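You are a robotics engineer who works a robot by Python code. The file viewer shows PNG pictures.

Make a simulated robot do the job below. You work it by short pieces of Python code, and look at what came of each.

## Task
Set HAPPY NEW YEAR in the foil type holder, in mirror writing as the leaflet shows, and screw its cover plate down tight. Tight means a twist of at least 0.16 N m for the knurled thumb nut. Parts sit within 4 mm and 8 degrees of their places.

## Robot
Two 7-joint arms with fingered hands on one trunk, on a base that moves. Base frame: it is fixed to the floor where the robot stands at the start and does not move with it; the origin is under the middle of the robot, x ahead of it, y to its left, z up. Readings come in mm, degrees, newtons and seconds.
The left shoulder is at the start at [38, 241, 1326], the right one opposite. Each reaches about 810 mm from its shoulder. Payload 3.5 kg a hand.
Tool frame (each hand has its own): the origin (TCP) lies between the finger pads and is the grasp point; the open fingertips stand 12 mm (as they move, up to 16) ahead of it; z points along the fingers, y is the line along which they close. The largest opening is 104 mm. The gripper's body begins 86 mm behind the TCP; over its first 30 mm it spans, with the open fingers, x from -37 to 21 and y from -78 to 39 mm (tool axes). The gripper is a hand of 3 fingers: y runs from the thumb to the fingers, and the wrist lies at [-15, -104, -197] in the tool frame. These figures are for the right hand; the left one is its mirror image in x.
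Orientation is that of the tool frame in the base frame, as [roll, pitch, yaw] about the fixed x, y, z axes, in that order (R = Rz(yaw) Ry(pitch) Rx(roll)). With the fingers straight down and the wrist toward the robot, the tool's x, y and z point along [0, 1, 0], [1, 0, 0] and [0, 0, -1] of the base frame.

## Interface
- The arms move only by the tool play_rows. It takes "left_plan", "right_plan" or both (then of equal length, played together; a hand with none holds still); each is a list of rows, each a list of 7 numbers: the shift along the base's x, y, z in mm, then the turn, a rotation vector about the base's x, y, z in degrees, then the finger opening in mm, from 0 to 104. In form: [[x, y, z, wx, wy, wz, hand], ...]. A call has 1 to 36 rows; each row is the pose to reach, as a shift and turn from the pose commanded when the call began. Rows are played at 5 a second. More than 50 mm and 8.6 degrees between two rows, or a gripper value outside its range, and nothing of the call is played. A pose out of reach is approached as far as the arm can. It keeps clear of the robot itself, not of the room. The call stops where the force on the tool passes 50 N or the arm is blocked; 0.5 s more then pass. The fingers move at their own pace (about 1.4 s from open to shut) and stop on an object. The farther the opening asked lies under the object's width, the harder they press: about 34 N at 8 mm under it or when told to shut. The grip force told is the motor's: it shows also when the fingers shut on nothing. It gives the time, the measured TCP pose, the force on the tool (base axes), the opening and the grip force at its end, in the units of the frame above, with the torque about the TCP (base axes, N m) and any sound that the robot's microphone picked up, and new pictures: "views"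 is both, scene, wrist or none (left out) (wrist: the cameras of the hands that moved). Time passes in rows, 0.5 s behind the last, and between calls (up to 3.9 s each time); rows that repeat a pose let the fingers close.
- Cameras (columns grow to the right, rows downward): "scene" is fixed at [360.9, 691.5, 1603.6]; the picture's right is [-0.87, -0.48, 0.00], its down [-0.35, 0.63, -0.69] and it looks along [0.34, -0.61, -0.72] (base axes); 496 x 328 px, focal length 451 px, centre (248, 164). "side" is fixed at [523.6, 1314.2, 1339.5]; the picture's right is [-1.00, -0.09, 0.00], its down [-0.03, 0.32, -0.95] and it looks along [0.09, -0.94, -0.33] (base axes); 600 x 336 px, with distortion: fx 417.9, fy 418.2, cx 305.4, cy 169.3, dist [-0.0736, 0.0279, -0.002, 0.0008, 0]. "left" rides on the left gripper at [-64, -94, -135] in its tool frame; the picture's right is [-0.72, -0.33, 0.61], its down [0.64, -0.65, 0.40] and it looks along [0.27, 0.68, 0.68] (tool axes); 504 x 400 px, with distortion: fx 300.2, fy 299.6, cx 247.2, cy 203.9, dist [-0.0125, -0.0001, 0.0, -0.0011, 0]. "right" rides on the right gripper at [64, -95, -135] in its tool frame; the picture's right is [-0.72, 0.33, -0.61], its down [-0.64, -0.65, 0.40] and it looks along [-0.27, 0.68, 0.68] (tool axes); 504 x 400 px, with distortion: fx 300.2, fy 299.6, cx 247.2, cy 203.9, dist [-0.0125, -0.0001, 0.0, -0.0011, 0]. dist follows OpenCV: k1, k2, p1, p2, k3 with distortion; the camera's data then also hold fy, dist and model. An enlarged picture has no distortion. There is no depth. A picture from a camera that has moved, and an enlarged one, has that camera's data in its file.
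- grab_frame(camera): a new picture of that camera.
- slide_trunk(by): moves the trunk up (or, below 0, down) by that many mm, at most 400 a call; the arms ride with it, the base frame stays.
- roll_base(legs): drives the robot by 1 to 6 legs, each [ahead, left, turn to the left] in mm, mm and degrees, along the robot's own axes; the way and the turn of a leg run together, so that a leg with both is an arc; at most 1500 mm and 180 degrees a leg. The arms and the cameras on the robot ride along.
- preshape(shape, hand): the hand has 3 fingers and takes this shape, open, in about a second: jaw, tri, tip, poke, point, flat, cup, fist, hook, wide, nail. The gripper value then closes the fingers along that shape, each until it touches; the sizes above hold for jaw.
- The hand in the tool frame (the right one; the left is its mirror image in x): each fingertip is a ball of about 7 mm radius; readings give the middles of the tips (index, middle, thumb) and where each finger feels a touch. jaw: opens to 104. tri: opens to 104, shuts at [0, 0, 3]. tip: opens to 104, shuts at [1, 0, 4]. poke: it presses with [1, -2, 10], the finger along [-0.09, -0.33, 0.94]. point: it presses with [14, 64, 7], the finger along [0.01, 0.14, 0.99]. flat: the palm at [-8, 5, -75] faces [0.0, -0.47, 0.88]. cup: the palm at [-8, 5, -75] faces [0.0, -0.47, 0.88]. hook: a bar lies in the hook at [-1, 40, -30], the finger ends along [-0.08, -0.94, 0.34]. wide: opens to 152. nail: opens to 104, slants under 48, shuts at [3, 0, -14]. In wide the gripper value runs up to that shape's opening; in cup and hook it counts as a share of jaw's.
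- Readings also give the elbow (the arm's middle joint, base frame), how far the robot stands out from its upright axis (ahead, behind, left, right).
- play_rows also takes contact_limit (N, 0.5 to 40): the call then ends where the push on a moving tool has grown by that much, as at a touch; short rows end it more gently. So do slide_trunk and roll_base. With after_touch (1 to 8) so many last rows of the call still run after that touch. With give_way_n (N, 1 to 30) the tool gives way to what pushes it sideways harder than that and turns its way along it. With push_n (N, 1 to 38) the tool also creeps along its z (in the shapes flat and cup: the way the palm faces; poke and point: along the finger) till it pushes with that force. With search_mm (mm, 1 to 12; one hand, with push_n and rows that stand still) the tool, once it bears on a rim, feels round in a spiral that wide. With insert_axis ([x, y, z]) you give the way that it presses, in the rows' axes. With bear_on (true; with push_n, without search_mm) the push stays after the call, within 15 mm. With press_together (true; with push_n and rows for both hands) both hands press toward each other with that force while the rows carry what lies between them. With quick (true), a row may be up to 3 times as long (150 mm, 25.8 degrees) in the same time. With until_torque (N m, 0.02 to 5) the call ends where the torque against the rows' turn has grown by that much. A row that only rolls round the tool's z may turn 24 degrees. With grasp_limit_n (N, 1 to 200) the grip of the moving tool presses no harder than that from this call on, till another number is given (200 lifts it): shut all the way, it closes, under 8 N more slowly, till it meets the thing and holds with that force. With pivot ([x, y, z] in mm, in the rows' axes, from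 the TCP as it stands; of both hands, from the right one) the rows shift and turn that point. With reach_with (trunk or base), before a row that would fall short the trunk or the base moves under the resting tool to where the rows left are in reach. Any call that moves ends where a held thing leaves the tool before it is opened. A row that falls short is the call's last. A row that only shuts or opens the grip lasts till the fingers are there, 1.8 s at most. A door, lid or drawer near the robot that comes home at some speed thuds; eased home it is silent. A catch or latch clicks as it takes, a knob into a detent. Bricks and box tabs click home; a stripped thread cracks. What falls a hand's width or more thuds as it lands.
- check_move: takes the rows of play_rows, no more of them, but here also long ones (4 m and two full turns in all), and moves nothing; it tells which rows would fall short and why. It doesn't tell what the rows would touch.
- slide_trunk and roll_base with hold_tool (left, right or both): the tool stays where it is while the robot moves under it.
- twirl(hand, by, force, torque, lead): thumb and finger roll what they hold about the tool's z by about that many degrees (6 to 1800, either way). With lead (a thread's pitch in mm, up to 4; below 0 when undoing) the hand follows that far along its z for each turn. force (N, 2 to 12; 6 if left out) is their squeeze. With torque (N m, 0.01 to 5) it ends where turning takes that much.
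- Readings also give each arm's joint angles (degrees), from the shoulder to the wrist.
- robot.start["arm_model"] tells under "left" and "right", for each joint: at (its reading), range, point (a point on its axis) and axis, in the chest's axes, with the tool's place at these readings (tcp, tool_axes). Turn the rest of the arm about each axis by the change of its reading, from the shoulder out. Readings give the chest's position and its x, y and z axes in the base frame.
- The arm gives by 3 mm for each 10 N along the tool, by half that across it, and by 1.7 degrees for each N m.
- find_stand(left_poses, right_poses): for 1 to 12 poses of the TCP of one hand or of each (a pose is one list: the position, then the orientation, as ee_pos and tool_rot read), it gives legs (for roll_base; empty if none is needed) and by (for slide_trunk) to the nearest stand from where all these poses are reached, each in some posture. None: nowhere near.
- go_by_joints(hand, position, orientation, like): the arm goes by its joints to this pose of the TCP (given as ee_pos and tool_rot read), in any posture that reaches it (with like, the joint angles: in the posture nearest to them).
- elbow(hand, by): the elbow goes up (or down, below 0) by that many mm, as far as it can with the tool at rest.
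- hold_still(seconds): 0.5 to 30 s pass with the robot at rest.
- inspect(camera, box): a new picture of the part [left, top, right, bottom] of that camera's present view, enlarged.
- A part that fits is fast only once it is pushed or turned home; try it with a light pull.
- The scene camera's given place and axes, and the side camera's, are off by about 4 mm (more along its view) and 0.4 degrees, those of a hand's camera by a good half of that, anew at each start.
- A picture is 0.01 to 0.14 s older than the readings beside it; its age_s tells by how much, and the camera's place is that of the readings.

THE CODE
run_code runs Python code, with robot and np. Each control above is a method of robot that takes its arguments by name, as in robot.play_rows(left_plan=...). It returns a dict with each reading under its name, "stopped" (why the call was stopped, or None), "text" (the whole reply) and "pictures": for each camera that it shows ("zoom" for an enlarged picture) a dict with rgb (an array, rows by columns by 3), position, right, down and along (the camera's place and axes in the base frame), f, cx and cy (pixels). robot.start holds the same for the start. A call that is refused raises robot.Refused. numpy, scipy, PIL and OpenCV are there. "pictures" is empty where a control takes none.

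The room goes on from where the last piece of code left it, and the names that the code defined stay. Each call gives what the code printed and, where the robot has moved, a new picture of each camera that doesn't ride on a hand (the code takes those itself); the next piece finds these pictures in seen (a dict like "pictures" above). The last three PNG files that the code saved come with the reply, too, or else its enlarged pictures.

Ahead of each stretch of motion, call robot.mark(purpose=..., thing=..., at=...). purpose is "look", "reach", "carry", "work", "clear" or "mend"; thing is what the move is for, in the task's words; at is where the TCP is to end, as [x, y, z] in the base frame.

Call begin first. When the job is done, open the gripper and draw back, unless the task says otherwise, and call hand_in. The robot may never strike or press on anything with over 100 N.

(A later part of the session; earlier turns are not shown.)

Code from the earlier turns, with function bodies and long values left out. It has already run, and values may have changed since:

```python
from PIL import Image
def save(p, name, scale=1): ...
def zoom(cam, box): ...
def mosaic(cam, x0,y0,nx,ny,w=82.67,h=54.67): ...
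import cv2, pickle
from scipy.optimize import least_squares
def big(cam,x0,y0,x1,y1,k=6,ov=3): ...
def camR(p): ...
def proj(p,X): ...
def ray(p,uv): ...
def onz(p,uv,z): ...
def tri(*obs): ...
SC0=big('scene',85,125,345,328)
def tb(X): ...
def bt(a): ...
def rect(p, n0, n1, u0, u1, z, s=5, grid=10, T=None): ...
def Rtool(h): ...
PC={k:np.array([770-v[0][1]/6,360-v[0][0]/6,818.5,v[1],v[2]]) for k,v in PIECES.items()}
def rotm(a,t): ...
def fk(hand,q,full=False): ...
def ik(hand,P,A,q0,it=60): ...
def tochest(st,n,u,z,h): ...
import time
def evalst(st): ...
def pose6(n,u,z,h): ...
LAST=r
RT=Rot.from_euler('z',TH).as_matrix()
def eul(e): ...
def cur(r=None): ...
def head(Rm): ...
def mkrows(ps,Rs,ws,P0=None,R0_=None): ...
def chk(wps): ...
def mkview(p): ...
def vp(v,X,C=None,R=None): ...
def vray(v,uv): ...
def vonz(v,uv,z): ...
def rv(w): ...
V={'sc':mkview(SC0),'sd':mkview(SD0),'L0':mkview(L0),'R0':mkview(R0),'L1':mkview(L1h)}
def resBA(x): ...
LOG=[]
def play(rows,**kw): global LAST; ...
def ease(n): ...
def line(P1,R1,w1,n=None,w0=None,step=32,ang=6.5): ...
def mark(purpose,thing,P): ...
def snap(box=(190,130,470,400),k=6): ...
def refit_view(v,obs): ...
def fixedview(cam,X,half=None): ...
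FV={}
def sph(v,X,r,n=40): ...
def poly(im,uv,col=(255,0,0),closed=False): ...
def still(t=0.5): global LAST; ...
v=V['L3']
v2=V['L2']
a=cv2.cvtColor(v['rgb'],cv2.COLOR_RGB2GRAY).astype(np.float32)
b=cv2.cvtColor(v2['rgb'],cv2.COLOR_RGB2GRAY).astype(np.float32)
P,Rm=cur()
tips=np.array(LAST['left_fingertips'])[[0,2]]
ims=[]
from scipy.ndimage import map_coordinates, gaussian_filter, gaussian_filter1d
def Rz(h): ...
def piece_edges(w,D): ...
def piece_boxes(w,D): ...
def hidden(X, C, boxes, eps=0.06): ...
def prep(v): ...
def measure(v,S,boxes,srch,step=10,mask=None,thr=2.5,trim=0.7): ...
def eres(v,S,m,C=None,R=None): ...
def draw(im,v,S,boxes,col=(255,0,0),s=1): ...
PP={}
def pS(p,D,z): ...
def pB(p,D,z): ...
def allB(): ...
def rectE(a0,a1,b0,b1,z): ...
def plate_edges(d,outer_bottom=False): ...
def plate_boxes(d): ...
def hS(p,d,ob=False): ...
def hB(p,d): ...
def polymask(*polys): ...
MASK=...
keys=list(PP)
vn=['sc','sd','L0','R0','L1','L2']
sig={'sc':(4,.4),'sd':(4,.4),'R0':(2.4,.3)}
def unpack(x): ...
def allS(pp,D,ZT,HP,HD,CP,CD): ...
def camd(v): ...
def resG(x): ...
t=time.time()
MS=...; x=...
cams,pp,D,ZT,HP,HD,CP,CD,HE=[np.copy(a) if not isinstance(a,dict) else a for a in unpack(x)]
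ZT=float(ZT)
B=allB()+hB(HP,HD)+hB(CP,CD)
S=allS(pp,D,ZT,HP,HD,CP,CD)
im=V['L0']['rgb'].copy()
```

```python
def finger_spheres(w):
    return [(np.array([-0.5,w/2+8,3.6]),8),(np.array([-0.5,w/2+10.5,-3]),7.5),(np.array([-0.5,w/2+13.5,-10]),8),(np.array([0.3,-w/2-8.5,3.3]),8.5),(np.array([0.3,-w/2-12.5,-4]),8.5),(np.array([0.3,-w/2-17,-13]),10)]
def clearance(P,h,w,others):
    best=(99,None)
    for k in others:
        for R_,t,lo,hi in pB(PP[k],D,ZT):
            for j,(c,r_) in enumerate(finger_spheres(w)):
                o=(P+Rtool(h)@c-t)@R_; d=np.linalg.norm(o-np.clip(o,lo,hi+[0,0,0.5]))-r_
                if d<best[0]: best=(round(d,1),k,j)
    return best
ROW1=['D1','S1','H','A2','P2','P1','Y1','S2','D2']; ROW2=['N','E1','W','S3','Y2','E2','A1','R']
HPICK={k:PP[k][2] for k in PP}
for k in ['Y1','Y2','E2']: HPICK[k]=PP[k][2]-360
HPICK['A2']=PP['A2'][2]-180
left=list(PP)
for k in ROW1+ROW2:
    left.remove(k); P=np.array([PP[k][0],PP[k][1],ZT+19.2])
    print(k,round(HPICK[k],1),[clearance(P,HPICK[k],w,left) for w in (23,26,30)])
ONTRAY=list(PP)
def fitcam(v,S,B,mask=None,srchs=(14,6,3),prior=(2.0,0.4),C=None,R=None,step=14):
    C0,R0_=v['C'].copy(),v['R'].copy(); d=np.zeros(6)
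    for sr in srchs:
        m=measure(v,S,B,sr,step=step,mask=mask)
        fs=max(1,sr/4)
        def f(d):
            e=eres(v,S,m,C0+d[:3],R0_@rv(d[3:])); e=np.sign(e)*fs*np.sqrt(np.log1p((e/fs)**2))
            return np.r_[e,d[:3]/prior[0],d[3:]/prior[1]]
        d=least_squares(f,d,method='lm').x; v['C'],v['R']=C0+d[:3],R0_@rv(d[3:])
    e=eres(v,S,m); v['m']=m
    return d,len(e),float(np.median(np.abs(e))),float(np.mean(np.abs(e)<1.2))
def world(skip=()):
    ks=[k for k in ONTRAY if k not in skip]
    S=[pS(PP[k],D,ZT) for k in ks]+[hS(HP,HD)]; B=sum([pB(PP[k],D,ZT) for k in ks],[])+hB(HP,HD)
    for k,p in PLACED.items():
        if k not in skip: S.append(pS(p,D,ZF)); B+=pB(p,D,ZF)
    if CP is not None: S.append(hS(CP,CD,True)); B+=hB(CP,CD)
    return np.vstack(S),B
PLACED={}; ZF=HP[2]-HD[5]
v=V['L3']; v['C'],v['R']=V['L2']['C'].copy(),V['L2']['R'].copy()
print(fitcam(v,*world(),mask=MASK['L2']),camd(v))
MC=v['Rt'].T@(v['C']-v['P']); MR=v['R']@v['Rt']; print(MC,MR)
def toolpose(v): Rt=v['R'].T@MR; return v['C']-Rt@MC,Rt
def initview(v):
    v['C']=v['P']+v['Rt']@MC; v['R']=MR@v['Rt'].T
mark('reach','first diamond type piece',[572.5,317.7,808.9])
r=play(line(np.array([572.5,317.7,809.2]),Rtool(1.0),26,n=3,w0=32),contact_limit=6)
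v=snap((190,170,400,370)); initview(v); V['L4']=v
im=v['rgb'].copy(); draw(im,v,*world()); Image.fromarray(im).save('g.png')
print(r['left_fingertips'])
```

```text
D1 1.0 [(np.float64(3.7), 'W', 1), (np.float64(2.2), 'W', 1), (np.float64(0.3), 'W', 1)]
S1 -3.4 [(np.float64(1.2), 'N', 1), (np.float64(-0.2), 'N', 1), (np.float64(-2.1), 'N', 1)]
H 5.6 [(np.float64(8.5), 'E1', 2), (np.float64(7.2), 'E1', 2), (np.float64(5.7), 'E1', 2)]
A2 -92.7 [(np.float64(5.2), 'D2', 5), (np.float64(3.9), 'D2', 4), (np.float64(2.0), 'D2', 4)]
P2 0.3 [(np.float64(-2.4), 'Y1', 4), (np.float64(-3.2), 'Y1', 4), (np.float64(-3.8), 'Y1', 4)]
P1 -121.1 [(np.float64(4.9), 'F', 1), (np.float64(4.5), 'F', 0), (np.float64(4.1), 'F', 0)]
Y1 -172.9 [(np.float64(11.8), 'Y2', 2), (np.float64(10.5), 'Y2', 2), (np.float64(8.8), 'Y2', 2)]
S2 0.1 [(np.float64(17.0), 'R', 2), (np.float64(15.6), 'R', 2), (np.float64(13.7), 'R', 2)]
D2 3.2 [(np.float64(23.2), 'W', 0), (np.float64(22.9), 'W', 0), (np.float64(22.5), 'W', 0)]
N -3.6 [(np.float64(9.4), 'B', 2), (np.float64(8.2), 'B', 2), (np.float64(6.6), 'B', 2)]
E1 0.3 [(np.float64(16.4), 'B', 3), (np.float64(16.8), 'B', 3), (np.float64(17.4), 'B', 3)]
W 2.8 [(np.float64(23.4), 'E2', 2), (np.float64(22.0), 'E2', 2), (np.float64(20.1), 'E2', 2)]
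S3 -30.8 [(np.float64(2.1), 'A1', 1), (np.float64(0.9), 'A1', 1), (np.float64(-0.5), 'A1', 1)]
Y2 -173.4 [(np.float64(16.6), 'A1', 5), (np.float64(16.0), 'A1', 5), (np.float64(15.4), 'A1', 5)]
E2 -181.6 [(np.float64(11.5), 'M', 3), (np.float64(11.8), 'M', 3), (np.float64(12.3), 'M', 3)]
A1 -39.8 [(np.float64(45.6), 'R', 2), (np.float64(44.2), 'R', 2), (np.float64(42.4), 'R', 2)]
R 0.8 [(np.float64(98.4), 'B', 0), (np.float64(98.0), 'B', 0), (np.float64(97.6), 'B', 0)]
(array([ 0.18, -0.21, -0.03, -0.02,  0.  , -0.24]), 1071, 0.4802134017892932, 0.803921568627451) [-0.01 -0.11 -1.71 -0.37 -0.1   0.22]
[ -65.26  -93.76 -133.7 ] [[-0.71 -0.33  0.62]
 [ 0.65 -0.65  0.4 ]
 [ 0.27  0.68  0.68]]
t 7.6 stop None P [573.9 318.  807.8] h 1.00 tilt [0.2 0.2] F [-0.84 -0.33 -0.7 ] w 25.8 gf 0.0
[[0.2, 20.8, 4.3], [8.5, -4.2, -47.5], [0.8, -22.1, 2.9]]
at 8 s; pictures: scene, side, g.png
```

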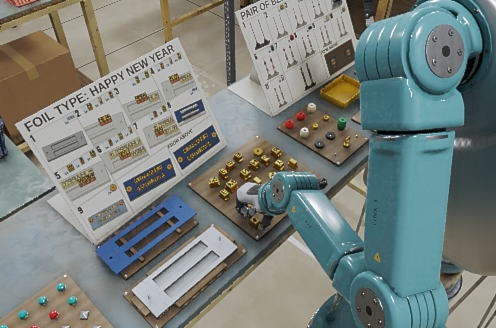

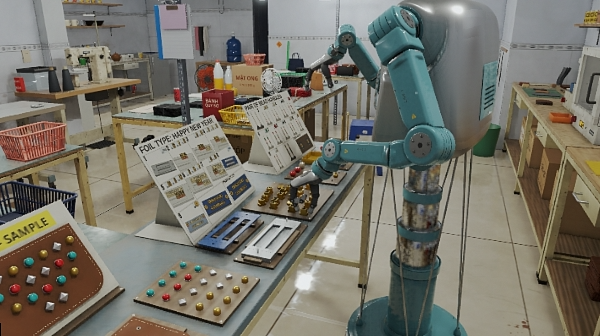

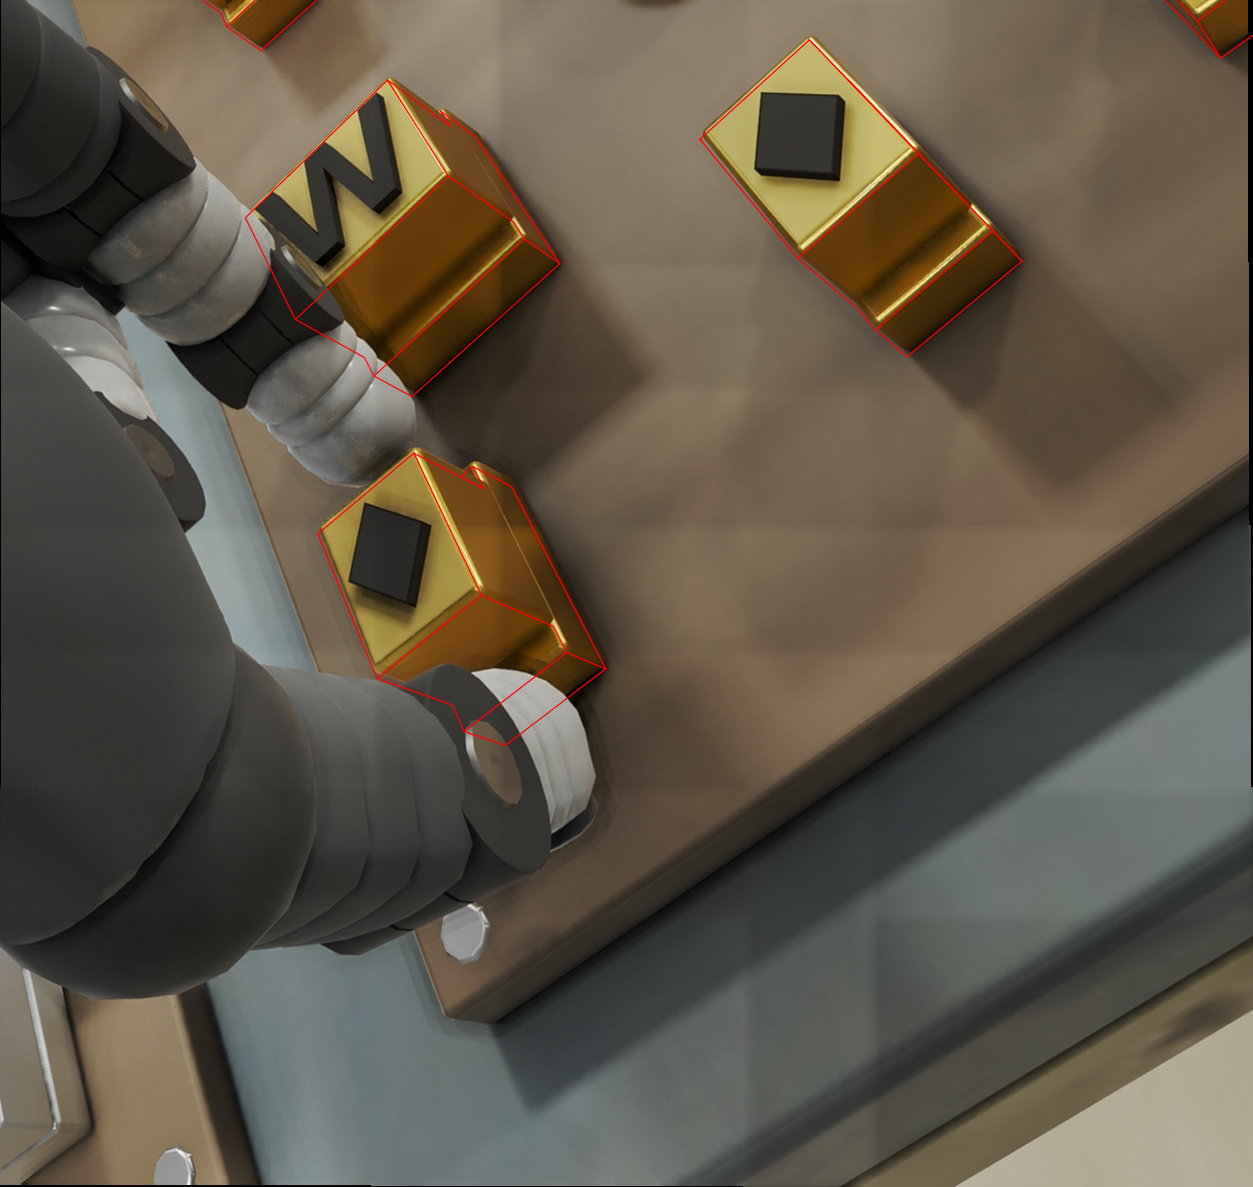

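```python
CMD=[np.array([574.16,317.26,807.4]),Rtool(1.0)]
def capsmask(v,w):
    P,Rt=toolpose(v)
    sp=finger_spheres(w); sp=[(c,r_+0.8) for c,r_ in sp]
    sp+=[(np.array([0.3,-w/2-17-2*i,-13-9*i]),11+i*0.9) for i in range(1,6)]+[(np.array([-0.5,w/2+13.5+2*i,-10-8*i]),9) for i in range(1,6)]
    sp+=[(np.array([8.5,y,z]),9) for y,z in [(-4,-47),(3,-36),(14,-33),(26,-33)]]
    def m(X,U):
        d=X-v['C']; L=np.linalg.norm(d,axis=1); d=d/L[:,None]; o=np.zeros(len(X),bool)
        for c,r_ in sp:
            cc=P+Rt@c-v['C']; t=np.minimum(d@cc,L); o|=np.linalg.norm(cc-d*t[:,None],axis=1)<r_
        loc=(X-v['C'])@v['R'].T; x,y=loc[:,0]/loc[:,2],loc[:,1]/loc[:,2]
        return o|((x<-0.06)&(y>0.02)&(y<0.46))|((x<-0.25)&(y>-0.25))
    return m
v=V['L4']; print(fitcam(v,*world(),mask=capsmask(v,26))); P,Rt=toolpose(v); print(P,head(Rt),np.degrees(Rt[:2,2]))
w=fixedview('side',P); im=cv2.resize(w['rgb'],None,fx=5,fy=5,interpolation=cv2.INTER_CUBIC)
for t in np.array(LAST['left_fingertips'])[[0,2]]: poly(im,sph(w,P+Rt@t,7)*5)
draw(im,w,pS(PP['D1'],D,ZT),pB(PP['D1'],D,ZT),s=5)
c=(vp(w,P)*5).astype(int); Image.fromarray(im[c[1]-350:c[1]+350,c[0]-500:c[0]+500]).save('f.png')
im=v['rgb'].copy()
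for u_ in v['m'][1]: cv2.circle(im,(int(u_[0]),int(u_[1])),2,(0,255,0),-1)
for c,r_ in finger_spheres(26): poly(im,sph(v,P+Rt@c,r_))
Image.fromarray(im).save('g.png')
```

```text
(array([-0.78,  0.03,  0.47, -0.05,  0.02, -0.08]), 239, 0.5101606867982484, 0.8075313807531381)
[573.07 318.26 808.35] 1.0797151551706161 [0.22 0.25]
at 8 s; pictures: f.png, g.png
```

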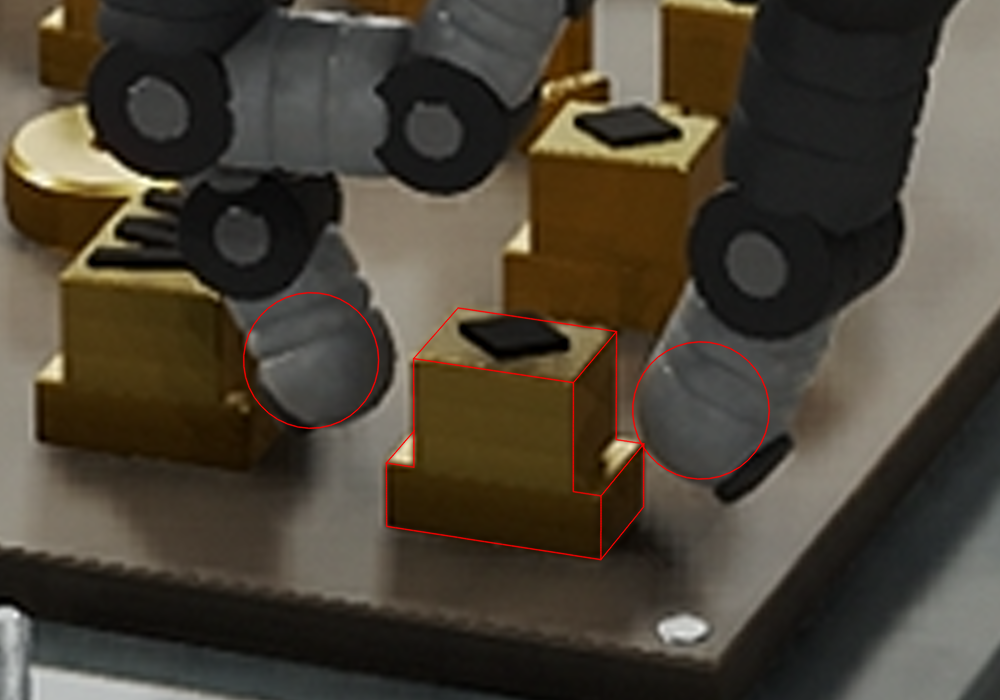

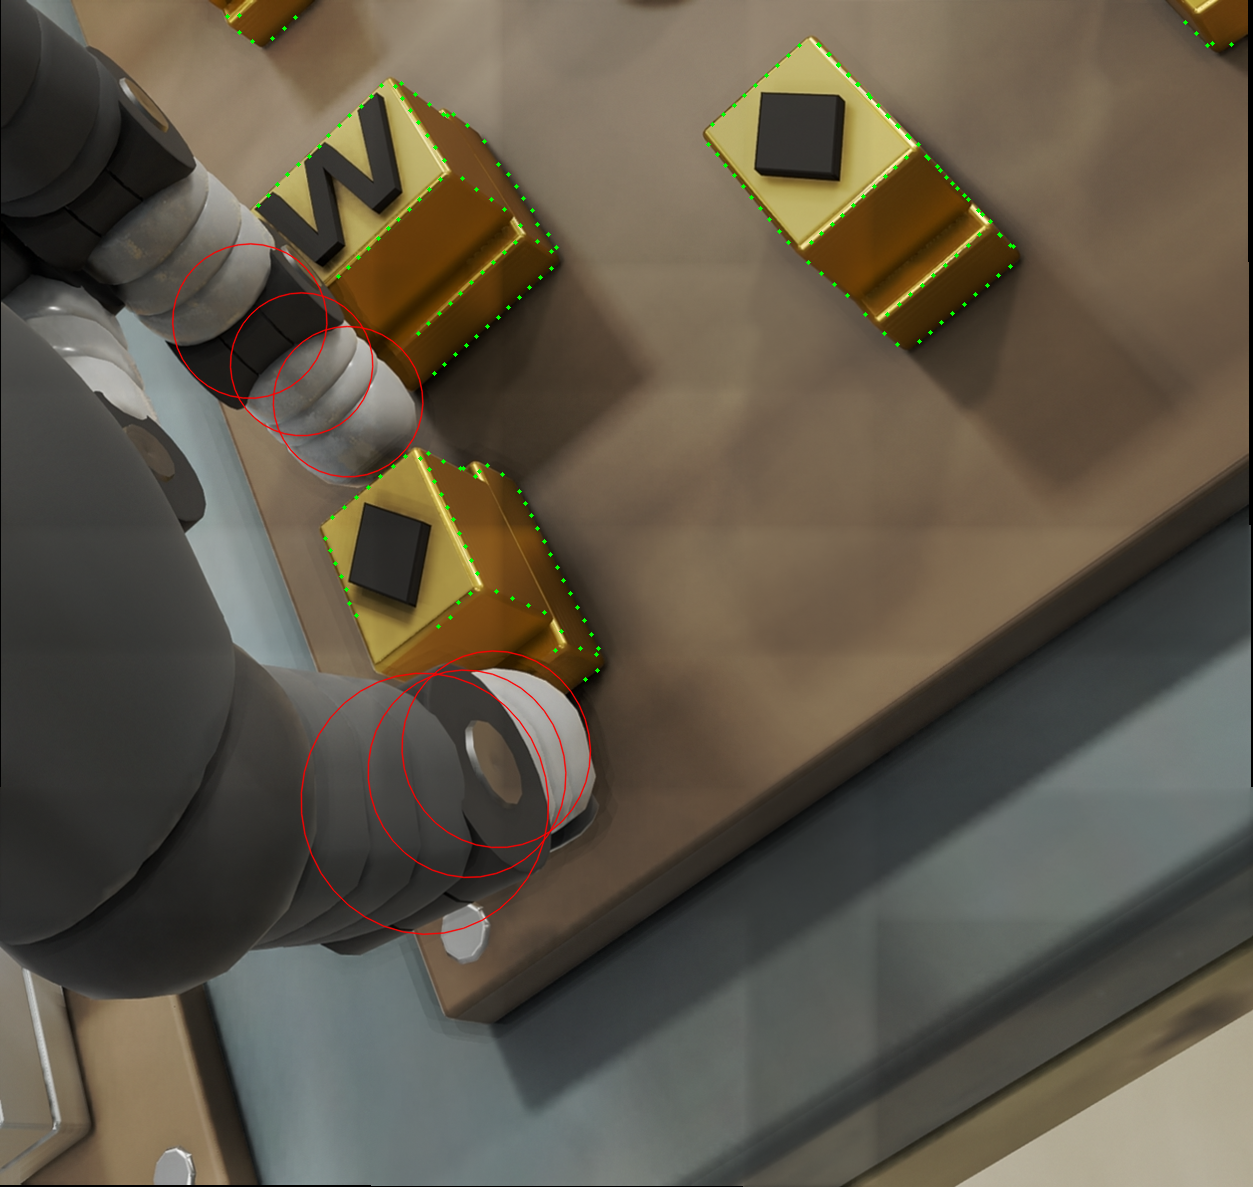

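```python
def playp(ps,Rs,ws,**kw):
    global CMD
    rows=mkrows(ps,Rs,ws,CMD[0],CMD[1]); r=play(rows,**kw)
    if r['stopped'] is None: CMD=[np.array(ps[-1],float),Rs[-1]]
    else:
        print(r['text']); CMD=list(cur())
    return r
mark('reach','first diamond type piece',CMD[0])
p=CMD[0]+[0,-0.3,0.5]
r=playp([p,p],[CMD[1]]*2,[22,5],grasp_limit_n=10)
print(r['text'][:700])
v=snap((190,170,400,370)); initview(v); V['L5']=v
print(fitcam(v,*world(['D1']),mask=capsmask(v,17))); P,Rt=toolpose(v); print(P,head(Rt),np.degrees(Rt[:2,2]))
im=v['rgb'].copy(); draw(im,v,*world()); Image.fromarray(im).save('g.png')
```

```text
t 9.1 stop None P [576.16 316.95 808.7 ] h 1.00 tilt [0.2 0.2] F [-0.12  0.07  0.3 ] w 14.2 gf 9.5
time: 9.1
left_ee_pos: [639.1, 154.8, 808.7]
left_tool_rot: [179.8, -0.2, 75.8]
left_contact_force: [-0.1, 0.1, 0.3]
left_ft_torque: [-0.02, 0.01, 0.0]
left_grip_width: 14.2
left_grasp_force: 9.5
left_shape: tip
left_fingertips: [[-0.2, 13.1, 4.0], [8.4, -2.8, -51.0], [0.5, -14.7, 3.3]]
left_touch: [[0.3, 9.4, 4.2], -, [-0.9, -9.2, 2.7]]
left_joint angles: [-33.2, 15.9, -1.9, 118.7, -8.0, -48.6, 33.2]
left_elbow: [323.3, 360.3, 1074.5]
right_ee_pos: [621.5, -280.0, 1104.3]
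right_tool_rot: [180.0, 0.1, 60.5]
right_contact_force: [0.9, 0.0, -0.3]
right_ft_torque: [-0.04, 0.0, -0.01]
right_grip_width: 103.3
right_grasp_force: 0.0
right_shape: jaw
right_fingertips: [[5.7, 58.0, 2.7], [-10.6, 58.
(array([-2.11,  1.15,  0.29,  0.33,  0.07, -0.16]), 182, 0.6785859928679507, 0.6318681318681318)
[574.02 317.59 808.72] 1.1592513861240796 [ 0.27 -0.13]
at 9 s; pictures: scene, side, g.png
```

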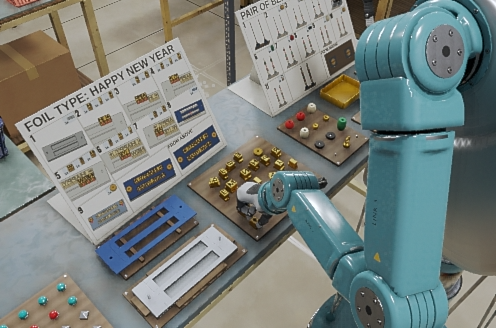

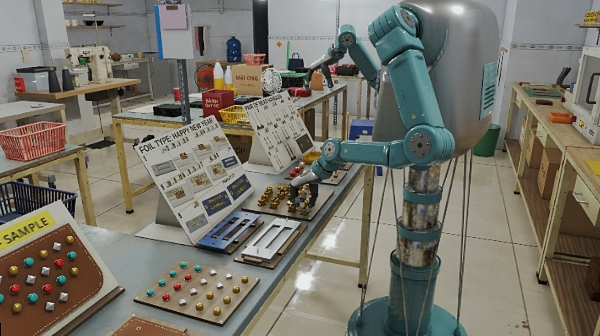

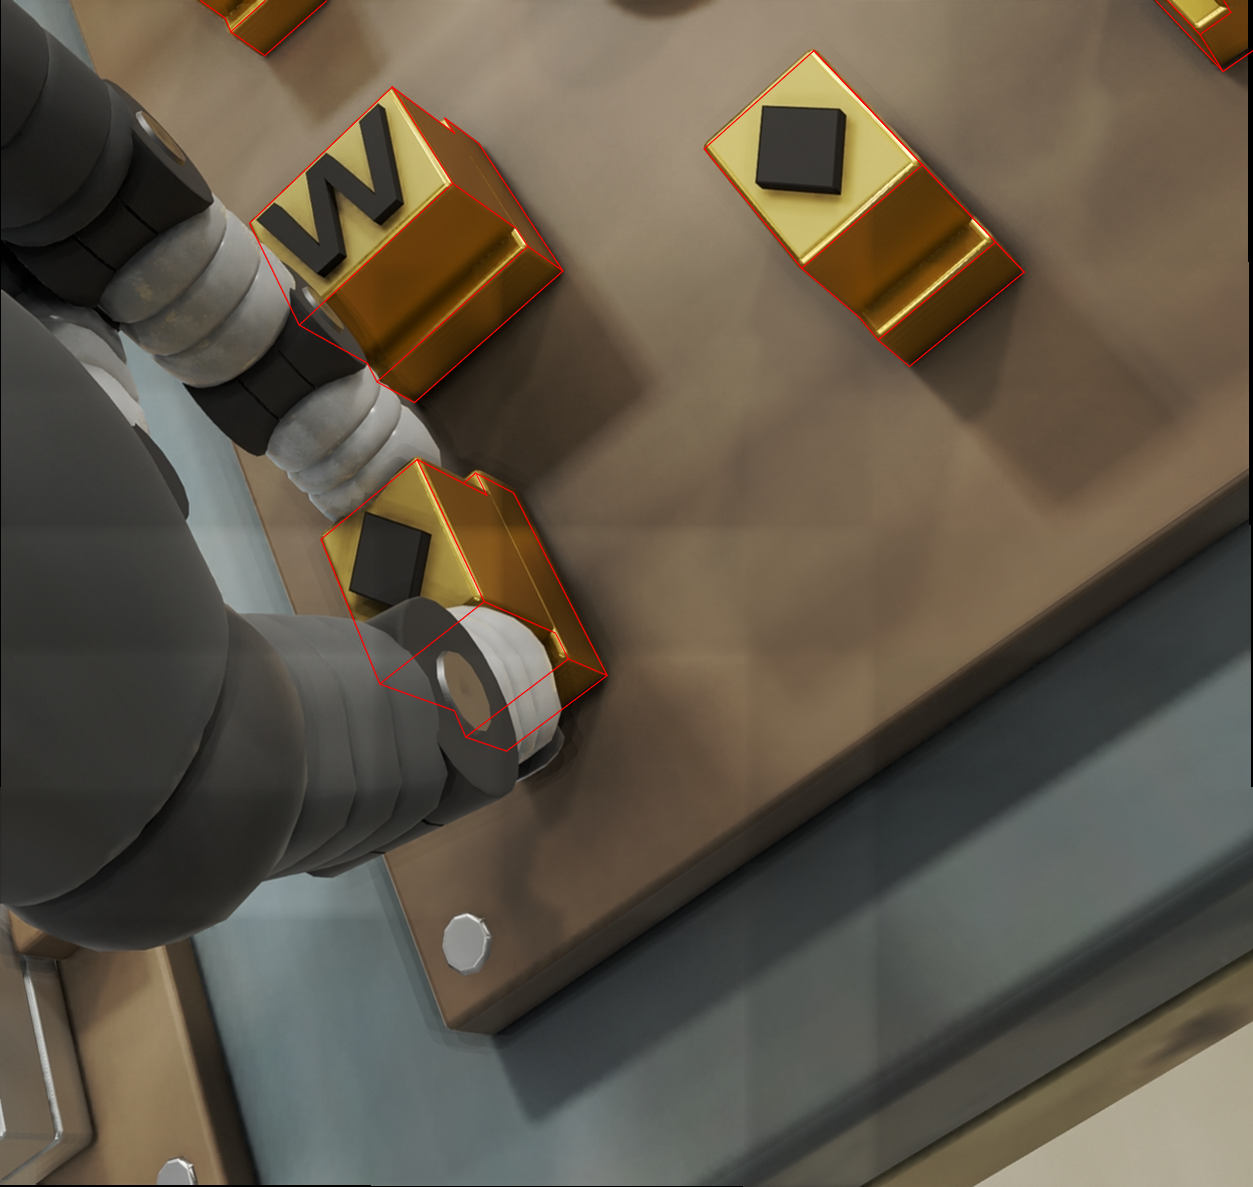

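```python
for k in ['L1','L2','L3','L4','L5']:
    v=V[k]; Pv,Rv=toolpose(v); print(k,'read',v['P'],'C0',v['C0'],'Cfit-C0',v['C']-v['C0'],'rot',camd(v)[3:],'vis',Pv,'mount',v['Rt'].T@(v['C0']-v['P']))
for r in LOG: print(r['time'],r['left_joint angles'],r['chest position'],r['robot x, y, heading'])
def fkread(r):
    p,a=fk('left',r['left_joint angles']); Rc=np.array(r['chest axes']).T
    return RT.T@(np.array(r['chest position'])+Rc@p)
for r in LOG: print(fkread(r),cur(r)[0])
```

```text
L1 read [ 647.75  286.87 1009.7 ] C0 [ 539.88  246.78 1144.4 ] Cfit-C0 [-0.14  2.18 -1.45] rot [-0.15 -0.01  0.27] vis [ 646.91  288.21 1009.17] mount [ -65.08  -94.74 -134.81]
L2 read [570.03 318.5  851.5 ] C0 [476.5  253.91 987.4 ] Cfit-C0 [ 0.04 -0.36 -1.48] rot [-0.38 -0.09  0.45] vis [570.32 317.92 851.81] mount [ -65.22  -93.66 -135.51]
L3 read [570.24 318.14 851.8 ] C0 [476.72 253.46 987.6 ] Cfit-C0 [-0.01 -0.11 -1.71] rot [-0.37 -0.1   0.22] vis [570.24 318.14 851.8 ] mount [ -65.15  -93.75 -135.41]
L4 read [573.9 318.  807.8] C0 [480.9  251.07 941.9 ] Cfit-C0 [-0.84 -0.41 -0.49] rot [-0.35 -0.2   0.08] vis [573.07 318.26 808.35] mount [ -64.82  -93.69 -134.65]
L5 read [576.16 316.95 808.7 ] C0 [482.23 249.98 942.6 ] Cfit-C0 [-1.25  0.76 -0.47] rot [-0.   -0.08 -0.11] vis [574.02 317.59 808.72] mount [ -64.85  -94.61 -134.46]
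4.9 [-35.7, 19.1, -0.6, 128.4, -4.2, -55.7, 32.5] [277.3, 17.5, 1328.3] [262.7, 26.3, -29.4]
7.6 [-33.3, 15.9, -1.9, 118.6, -8.0, -48.4, 33.3] [277.2, 17.5, 1328.3] [262.7, 26.3, -29.4]
9.1 [-33.2, 15.9, -1.9, 118.7, -8.0, -48.6, 33.2] [277.3, 17.6, 1328.3] [262.7, 26.3, -29.4]
[570.29 318.67 852.07] [570.03 318.5  851.5 ]
[573.49 318.28 808.47] [573.9 318.  807.8]
[574.17 318.32 809.09] [576.16 316.95 808.7 ]
at 9 s; pictures: none, as the robot has not moved
```

```python
WD={'D':13.5,'S':10.0,'H':17.5,'A':16.5,'P':14.2,'Y':15.6,'N':18.5,'E':12.8,'W':23.3,'R':16.1}
for k in ROW1+ROW2: PP[k][3]=WD[k[0]]
def rob(e,fs): return np.sign(e)*fs*np.sqrt(np.log1p((e/fs)**2))
def fitobj(views,E,boxes,Rp,tp,B,sg,srchs=(10,5,3),step=8):
    # views: list of (view,mask,weight); pose prior sg=(6 sigmas) in world axes, about the object's reference point
    d=np.zeros(6); sg=np.asarray(sg,float); c=E.reshape(-1,3).mean(0)
    def pose(d): Rn=rv(d[3:])@Rp; return Rn,tp+Rp@c+d[:3]-Rn@c
    for sr in srchs:
        Rn,tn=pose(d); S=E@Rn.T+tn; BB=B+[(Rn,tn,lo,hi) for lo,hi in boxes]
        ms=[measure(v,S,BB,max(2,int(round(sr*wt_))),step=step,mask=mk) for v,mk,wt_ in views]; fs=max(1,sr/4)
        def f(d):
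            Rn,tn=pose(d); S=E@Rn.T+tn
            return np.r_[np.concatenate([rob(eres(v,S,m),fs) for (v,_,_),m in zip(views,ms)]),d/sg]
        d=least_squares(f,d,method='lm').x
    Rn,tn=pose(d); S=E@Rn.T+tn
    st=[(len(m[0]),round(float(np.median(np.abs(eres(v,S,m)))),2) if len(m[0]) else None) for (v,_,_),m in zip(views,ms)]
    return Rn,tn,d,st
def phead(Rp): return np.degrees(np.arctan2(Rp[1,0],Rp[0,0]))
HELD={}
def note_held(k,v):
    p=PP[k]; S,B=world([k])
    Rn,tn,d,st=fitobj([(v,capsmask(v,16),1)],piece_edges(p[3],D),piece_boxes(p[3],D),Rz(p[2]),np.array([p[0],p[1],ZT]),B,(1,1,.03,.15,.15,1),srchs=(14,6,3))
    P,Rt=toolpose(v); HELD.update(k=k,R=Rt.T@Rn,t=Rt.T@(tn-P))
    print('held',k,'moved',d,st,'in tool',HELD['t'],'rot',np.degrees(cv2.Rodrigues(HELD['R']@Rtool(0)@(np.eye(3) if (HELD['R'][1,0]>0) else Rz(180)))[0].ravel()))
    return Rn,tn
Rn,tn=note_held('D1',V['L5']); ONTRAY.remove('D1')
def sstep(t): t=np.clip(t,0,1); return 3*t**2-2*t**3
def arc(P0,h0,P1,h1,zc,nup=3,ndn=2,step=34):
    dist=np.linalg.norm((P1-P0)[:2]); n=int(np.ceil(max(dist/step,abs(h1-h0)/7.0,3)))
    # trapezoid speed profile
    sp=np.ones(n+2); sp[[0,-1]]=0.22; sp[[1,-2]]=0.7
    s=np.r_[np.zeros(nup-1),np.cumsum(sp)/sp.sum(),np.ones(ndn-1)]; N=len(s); i=np.arange(1,N+1)
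    up=np.sin(np.clip(i/(nup+0.6),0,1)*np.pi/2)**1.6
    dn=1-np.sin(np.clip((N-i)/(ndn+0.6),0,1)*np.pi/2)**1.6
    z=P0[2]+(zc-P0[2])*up+(P1[2]-zc)*dn
    ps=[np.r_[P0[:2]+(P1-P0)[:2]*a,zz] for a,zz in zip(s,z)]
    return ps,[h0+(h1-h0)*a for a in s],s
def hloc(a,b,z=0): return HP[:3]+Rz(HP[3])@np.array([a,b,z])
def toloc(X): return Rz(HP[3]).T@(np.asarray(X)-HP[:3])
OFF=np.array([0,1.0,1.0])   # model-frame tool position minus commanded position
HC=1.0   # commanded heading, unwrapped
def tool_for(tp,hp):
    Rt=Rz(hp)@HELD['R'].T; h=head(Rt); Rt=Rtool(h); return tp-Rt@HELD['t'],h
tb1=-HD[4]+0.5+WD['D']/2
P1,h1=tool_for(hloc(HD[2],tb1+1.0,3.0),HP[3]); print(P1,h1)
ps,hs,s=arc(CMD[0],HC,P1-OFF,h1,843)
print(np.c_[ps,hs])
mark('carry','first diamond type piece',P1+[0,0,-10.5])
r=playp(ps,[Rtool(h) for h in hs],[5]*len(ps)); HC=h1
def look(box=(190,150,430,400),w=16,skip=(),srchs=(24,10,5,3)):
    v=snap(box); Pk=fkread(LAST); v['C']=Pk+CMD[1]@MC; v['R']=MR@CMD[1].T
    S,B=world(skip)
    if HELD:
        P,Rt=toolpose(v); B=B+[(Rt@HELD['R'],P+Rt@HELD['t'],lo-0.7,hi+0.7) for lo,hi in piece_boxes(PP[HELD['k']][3],D)]
    st=fitcam(v,S,B,mask=capsmask(v,w),srchs=srchs,prior=(1.0,0.25)); P,Rt=toolpose(v)
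    print('look',st[0],st[1:],'P',P,'h %.2f'%head(Rt),'tilt',np.degrees(Rt[:2,2]),'P-CMD',P-CMD[0],'fk',Pk)
    return v
v=look(); V['L6']=v
def heldpose(v): P,Rt=toolpose(v); return Rt@HELD['R'],P+Rt@HELD['t']
def show(v,name='g.png',extra=None,crop=None,s=1):
    S,B=world(); im=v['rgb'].copy() if s==1 else cv2.resize(v['rgb'],None,fx=s,fy=s,interpolation=cv2.INTER_CUBIC)
    if extra is not None:
        Rn,tn,w=extra; B=B+[(Rn,tn,lo,hi) for lo,hi in piece_boxes(w,D)]; draw(im,v,piece_edges(w,D)@Rn.T+tn,B,(0,255,0),s=s)
    draw(im,v,S,B,s=s)
    if crop is not None:
        c=(vp(v,crop[0])*s).astype(int); im=im[max(0,c[1]-crop[2]):c[1]+crop[2],max(0,c[0]-crop[1]):c[0]+crop[1]]
    if name: Image.fromarray(im).save(name)
    return im
show(v,extra=(*heldpose(v),13.5));
```

```text
held D1 moved [ 0.27 -0.2  -0.    0.03  0.   -0.76] [(82, 0.19)] in tool [ 0.01 -2.17 19.2 ] rot [0.27 0.16 0.94]
[612.12 440.47 823.33] 1.2900406915644738
[[574.16 316.96 816.75   1.  ]
 [574.16 316.96 830.81   1.  ]
 [576.33 323.98 841.11   1.02]
 [583.26 346.31 843.     1.07]
 [593.14 378.22 843.     1.15]
 [603.03 410.12 843.     1.22]
 [609.95 432.45 840.89   1.27]
 [612.12 439.47 830.69   1.29]
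 [612.12 439.47 822.33   1.29]]
t 11.9 stop stopped in row 9 (left hand): the held thing left the tool; the commanded pose is now the measured one P [612.13 438.95 824.4 ] h 1.40 tilt [0.2 0.2] F [-0.61 -0.06  2.5 ] w 8.0 gf 10.1
time: 11.9
left_ee_pos: [705.8, 263.1, 824.4]
left_tool_rot: [179.8, -0.2, 76.2]
left_contact_force: [-0.6, 0.1, 2.5]
left_ft_torque: [0.0, -0.01, 0.0]
left_grip_width: 8.0
left_grasp_force: 10.1
left_shape: tip
left_fingertips: [[-2.5, 4.2, 2.7], [7.0, -2.3, -58.8], [-0.8, -5.8, 1.3]]
left_joint angles: [-36.8, 34.4, 10.5, 112.1, 15.6, -40.4, 30.6]
left_elbow: [381.7, 434.4, 1119.1]
right_ee_pos: [621.4, -280.0, 1104.3]
right_tool_rot: [180.0, 0.1, 60.5]
right_contact_force: [0.7, -0.4, -0.1]
right_ft_torque: [-0.02, -0.01, -0.02]
right_grip_width: 103.3
right_grasp_force: 0.0
right_shape: jaw
right_fingertips: [[5.7, 58.0, 2.7], [-10.6, 58.8, 3.7], [0.3, -58.8, 2.0]]
right_joint angles: [41.4, 7.9, -34.9, 117.7, 8.1, -114.2, 38.3]
right_elbow: [342.0, -325.2, 1103.5]
left joints allow a turn about the tool's z of: [40.0, -60.0]
trunk travel left (down, up): [-421.0, 333.0]
robot x, y, heading: [262.7, 26.3, -29.4]
stands out: [540.0, 240.0, 483.0, 333.0]
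chest position: [277.2, 17.6, 1328.2]
chest axes: [[0.8697, -0.4909, -0.051], [0.4915, 0.8709, 0.0001], [0.0444, -0.0251, 0.9987]]
stopped in row 9 (left hand): the held thing left the tool; the commanded pose is now the measured one
look [-0.46 -0.75 -0.25  0.05 -0.01 -0.11] (298, 0.39792159539612226, 0.8456375838926175) P [611.21 439.75 824.78] h 1.51 tilt [0.19 0.15] P-CMD [-0.92  0.8   0.38] fk [611.82 440.44 825.11]
at 12 s; pictures: scene, side, g.png
```

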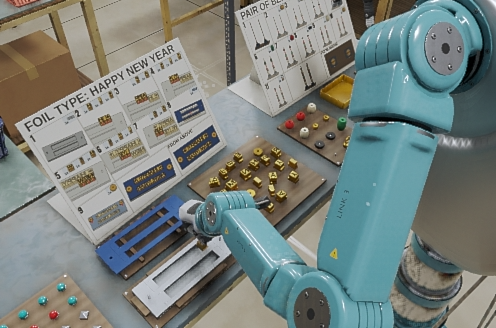

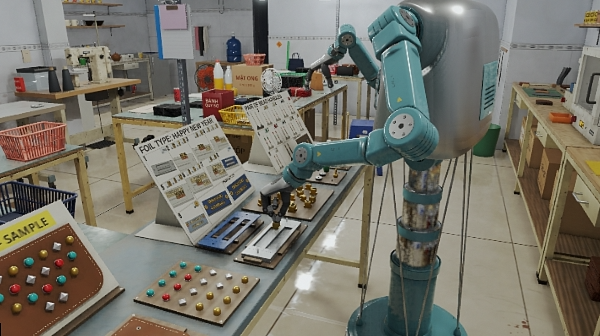

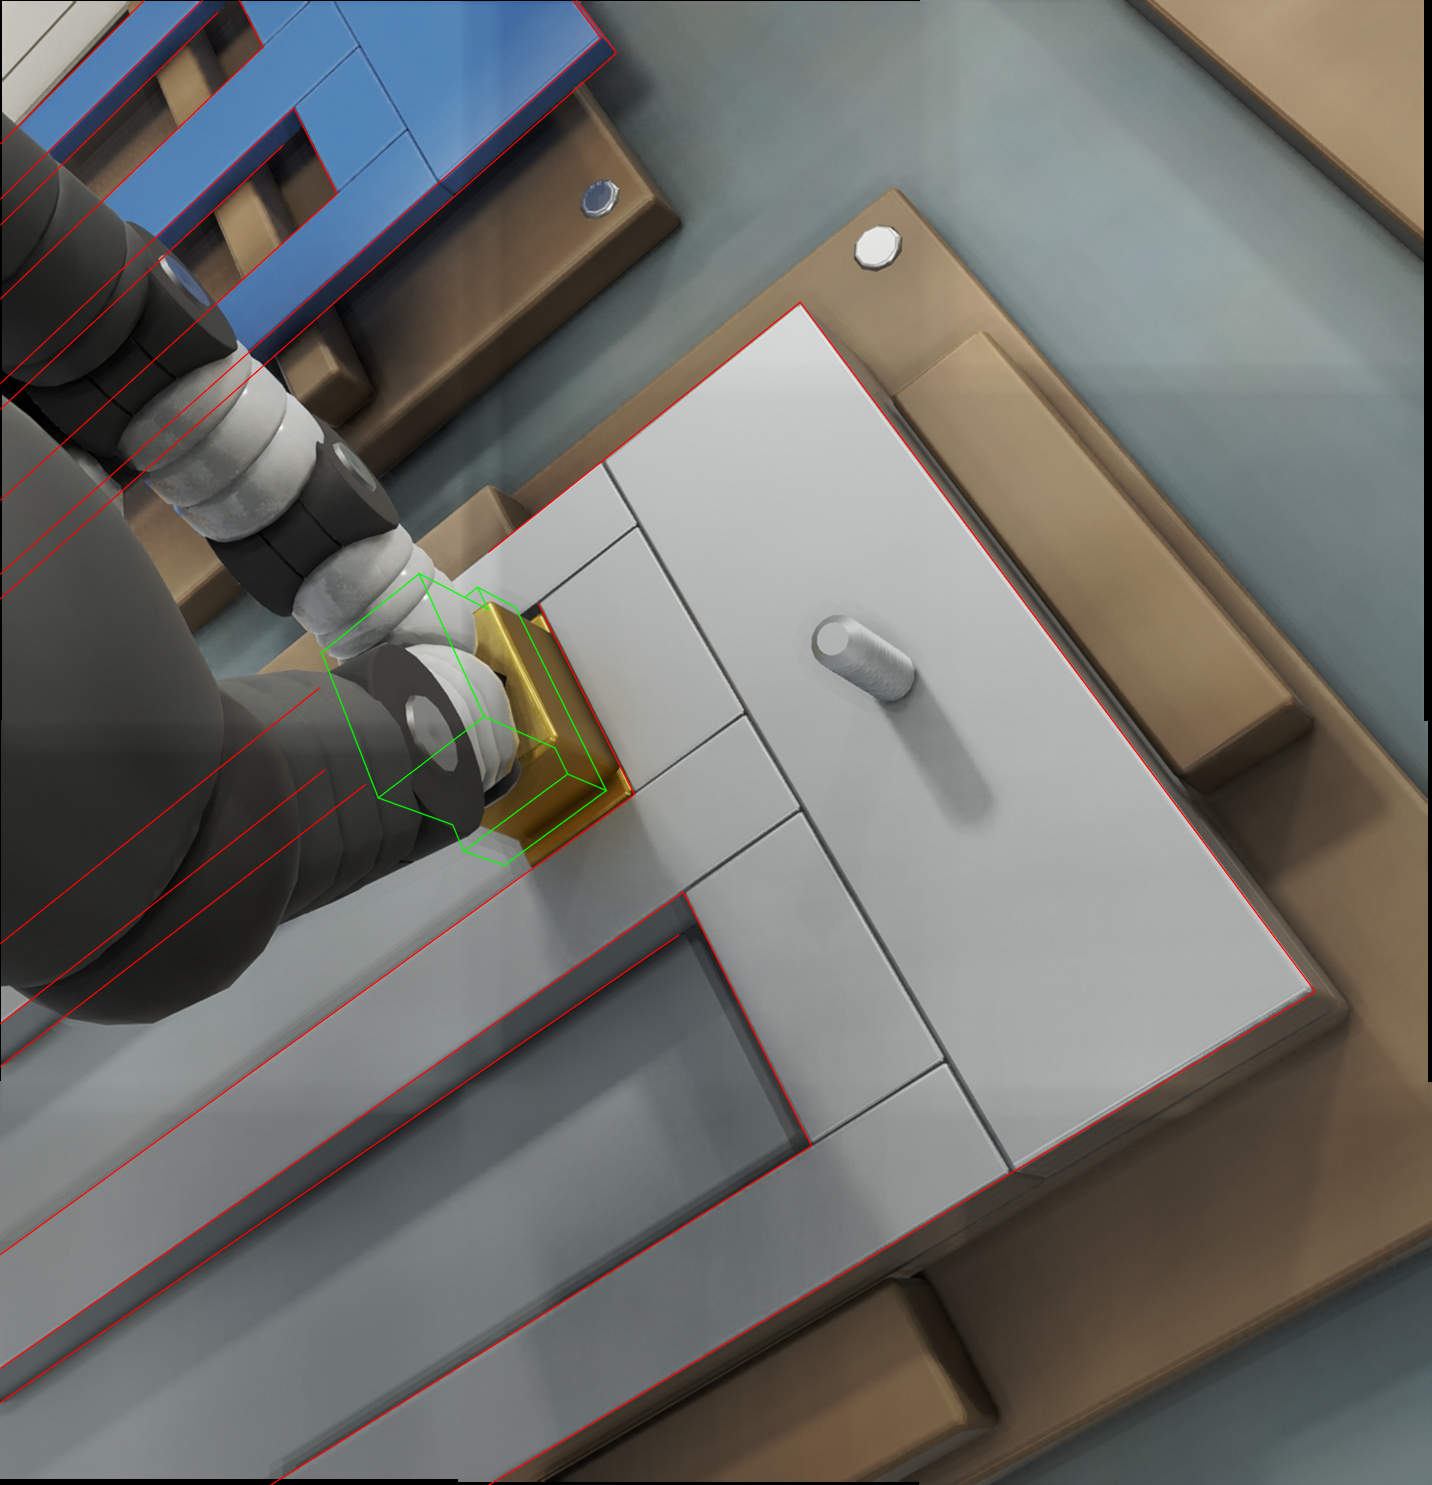

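```python
HELD.clear()
v=V['L6']; P,Rt=toolpose(v)
sd=fixedview('side',P+[0,0,-10]); sc=fixedview('scene',P+[0,0,-10])
S,B=world()
Rn,tn,d,st=fitobj([(v,capsmask(v,0),1)],piece_edges(13.5,D),piece_boxes(13.5,D),Rz(0.35),hloc(HD[2],tb1,-HD[5]),B,(1,1,1,2,2,2),srchs=(14,6,3))
print(d,st,toloc(tn),phead(Rn))
a=show(v,None,(Rn,tn,13.5),(tn+[0,0,12],225,200),s=1); a=cv2.resize(a,None,fx=2,fy=2)
b=show(sd,None,(Rn,tn,13.5),(tn+[0,0,20],450,300),s=5)
c=show(sc,None,(Rn,tn,13.5),(tn+[0,0,20],450,300),s=4)
Image.fromarray(a).save('g.png'); Image.fromarray(np.vstack([b,c])).save('f.png')
```

```text
[-0.85 -0.74  0.9   0.33 -0.73  0.77] [(54, 0.45)] [ 17.22 -58.91  -6.78] 1.119662141740388
at 12 s; pictures: g.png, f.png
```

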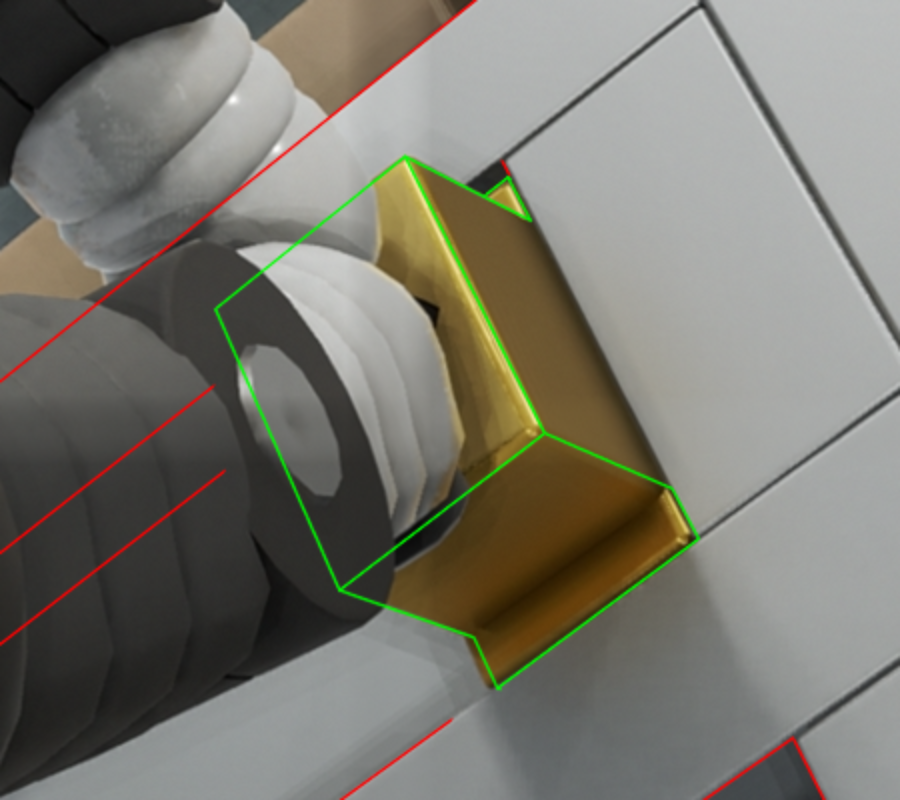

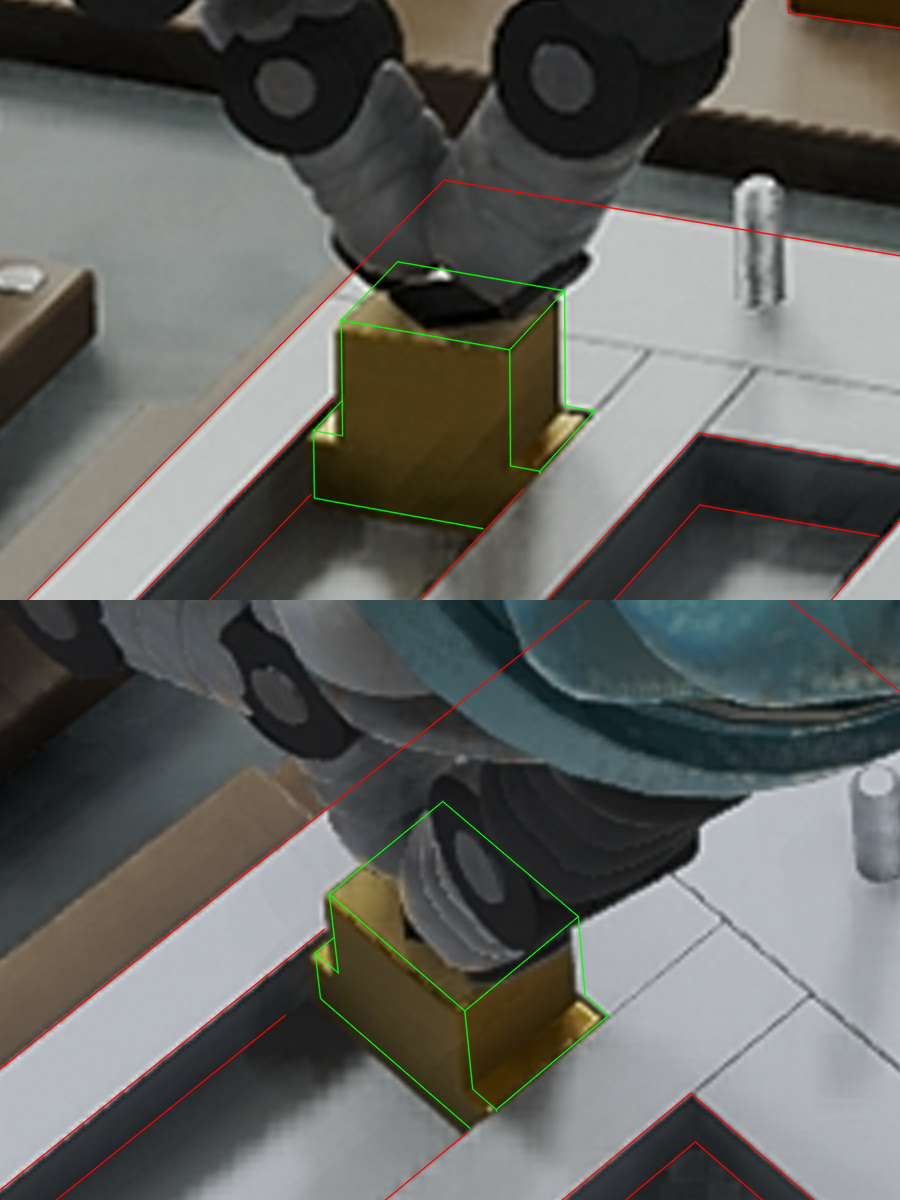

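```python
ROW1=['D1','S2','H','A2','P2','P1','Y1','S3','D2']; ROW2=['N','E1','W','S1','Y2','E2','A1','R']
x_=hloc(17.5,-58.6); PLACED['D1']=np.array([x_[0],x_[1],1.0,13.5])
GZ=18.2; GY=-1.7
def grasp_pose(k,dx=0,dy=0):
    h=HPICK[k]; return np.array([PP[k][0],PP[k][1],ZT+GZ])-Rtool(h)@np.array([dx,GY+dy,0]),h
HC=head(CMD[1]); OFF=np.array([-0.3,1.0,0.8])
G,h1=grasp_pose('S2')
ps,hs,s=arc(CMD[0],HC,G+[0,0,15]-OFF,h1,846,nup=2)
ws=[5]+[26]*(len(ps)-1)
mark('reach','first spacer',G)
r=playp(ps,[Rtool(h) for h in hs],ws); HC=h1
v=look(box=(190,120,430,360),w=26); show(v); print(G)
```

```text
t 15.1 stop None P [628.96 116.48 821.7 ] h 0.10 tilt [-0.1  0.3] F [0.28 0.49 0.2 ] w 27.2 gf 0.0
look [-1.91  1.55  0.47  0.33  0.06 -0.04] (171, 0.4695396160089299, 0.8128654970760234) P [627.07 118.56 822.32] h 0.10 tilt [ 0.06 -0.33] P-CMD [-4.69  1.09  0.41] fk [628.89 117.73 822.13]
[631.46 118.47 807.71]
at 15 s; pictures: scene, side, g.png
```

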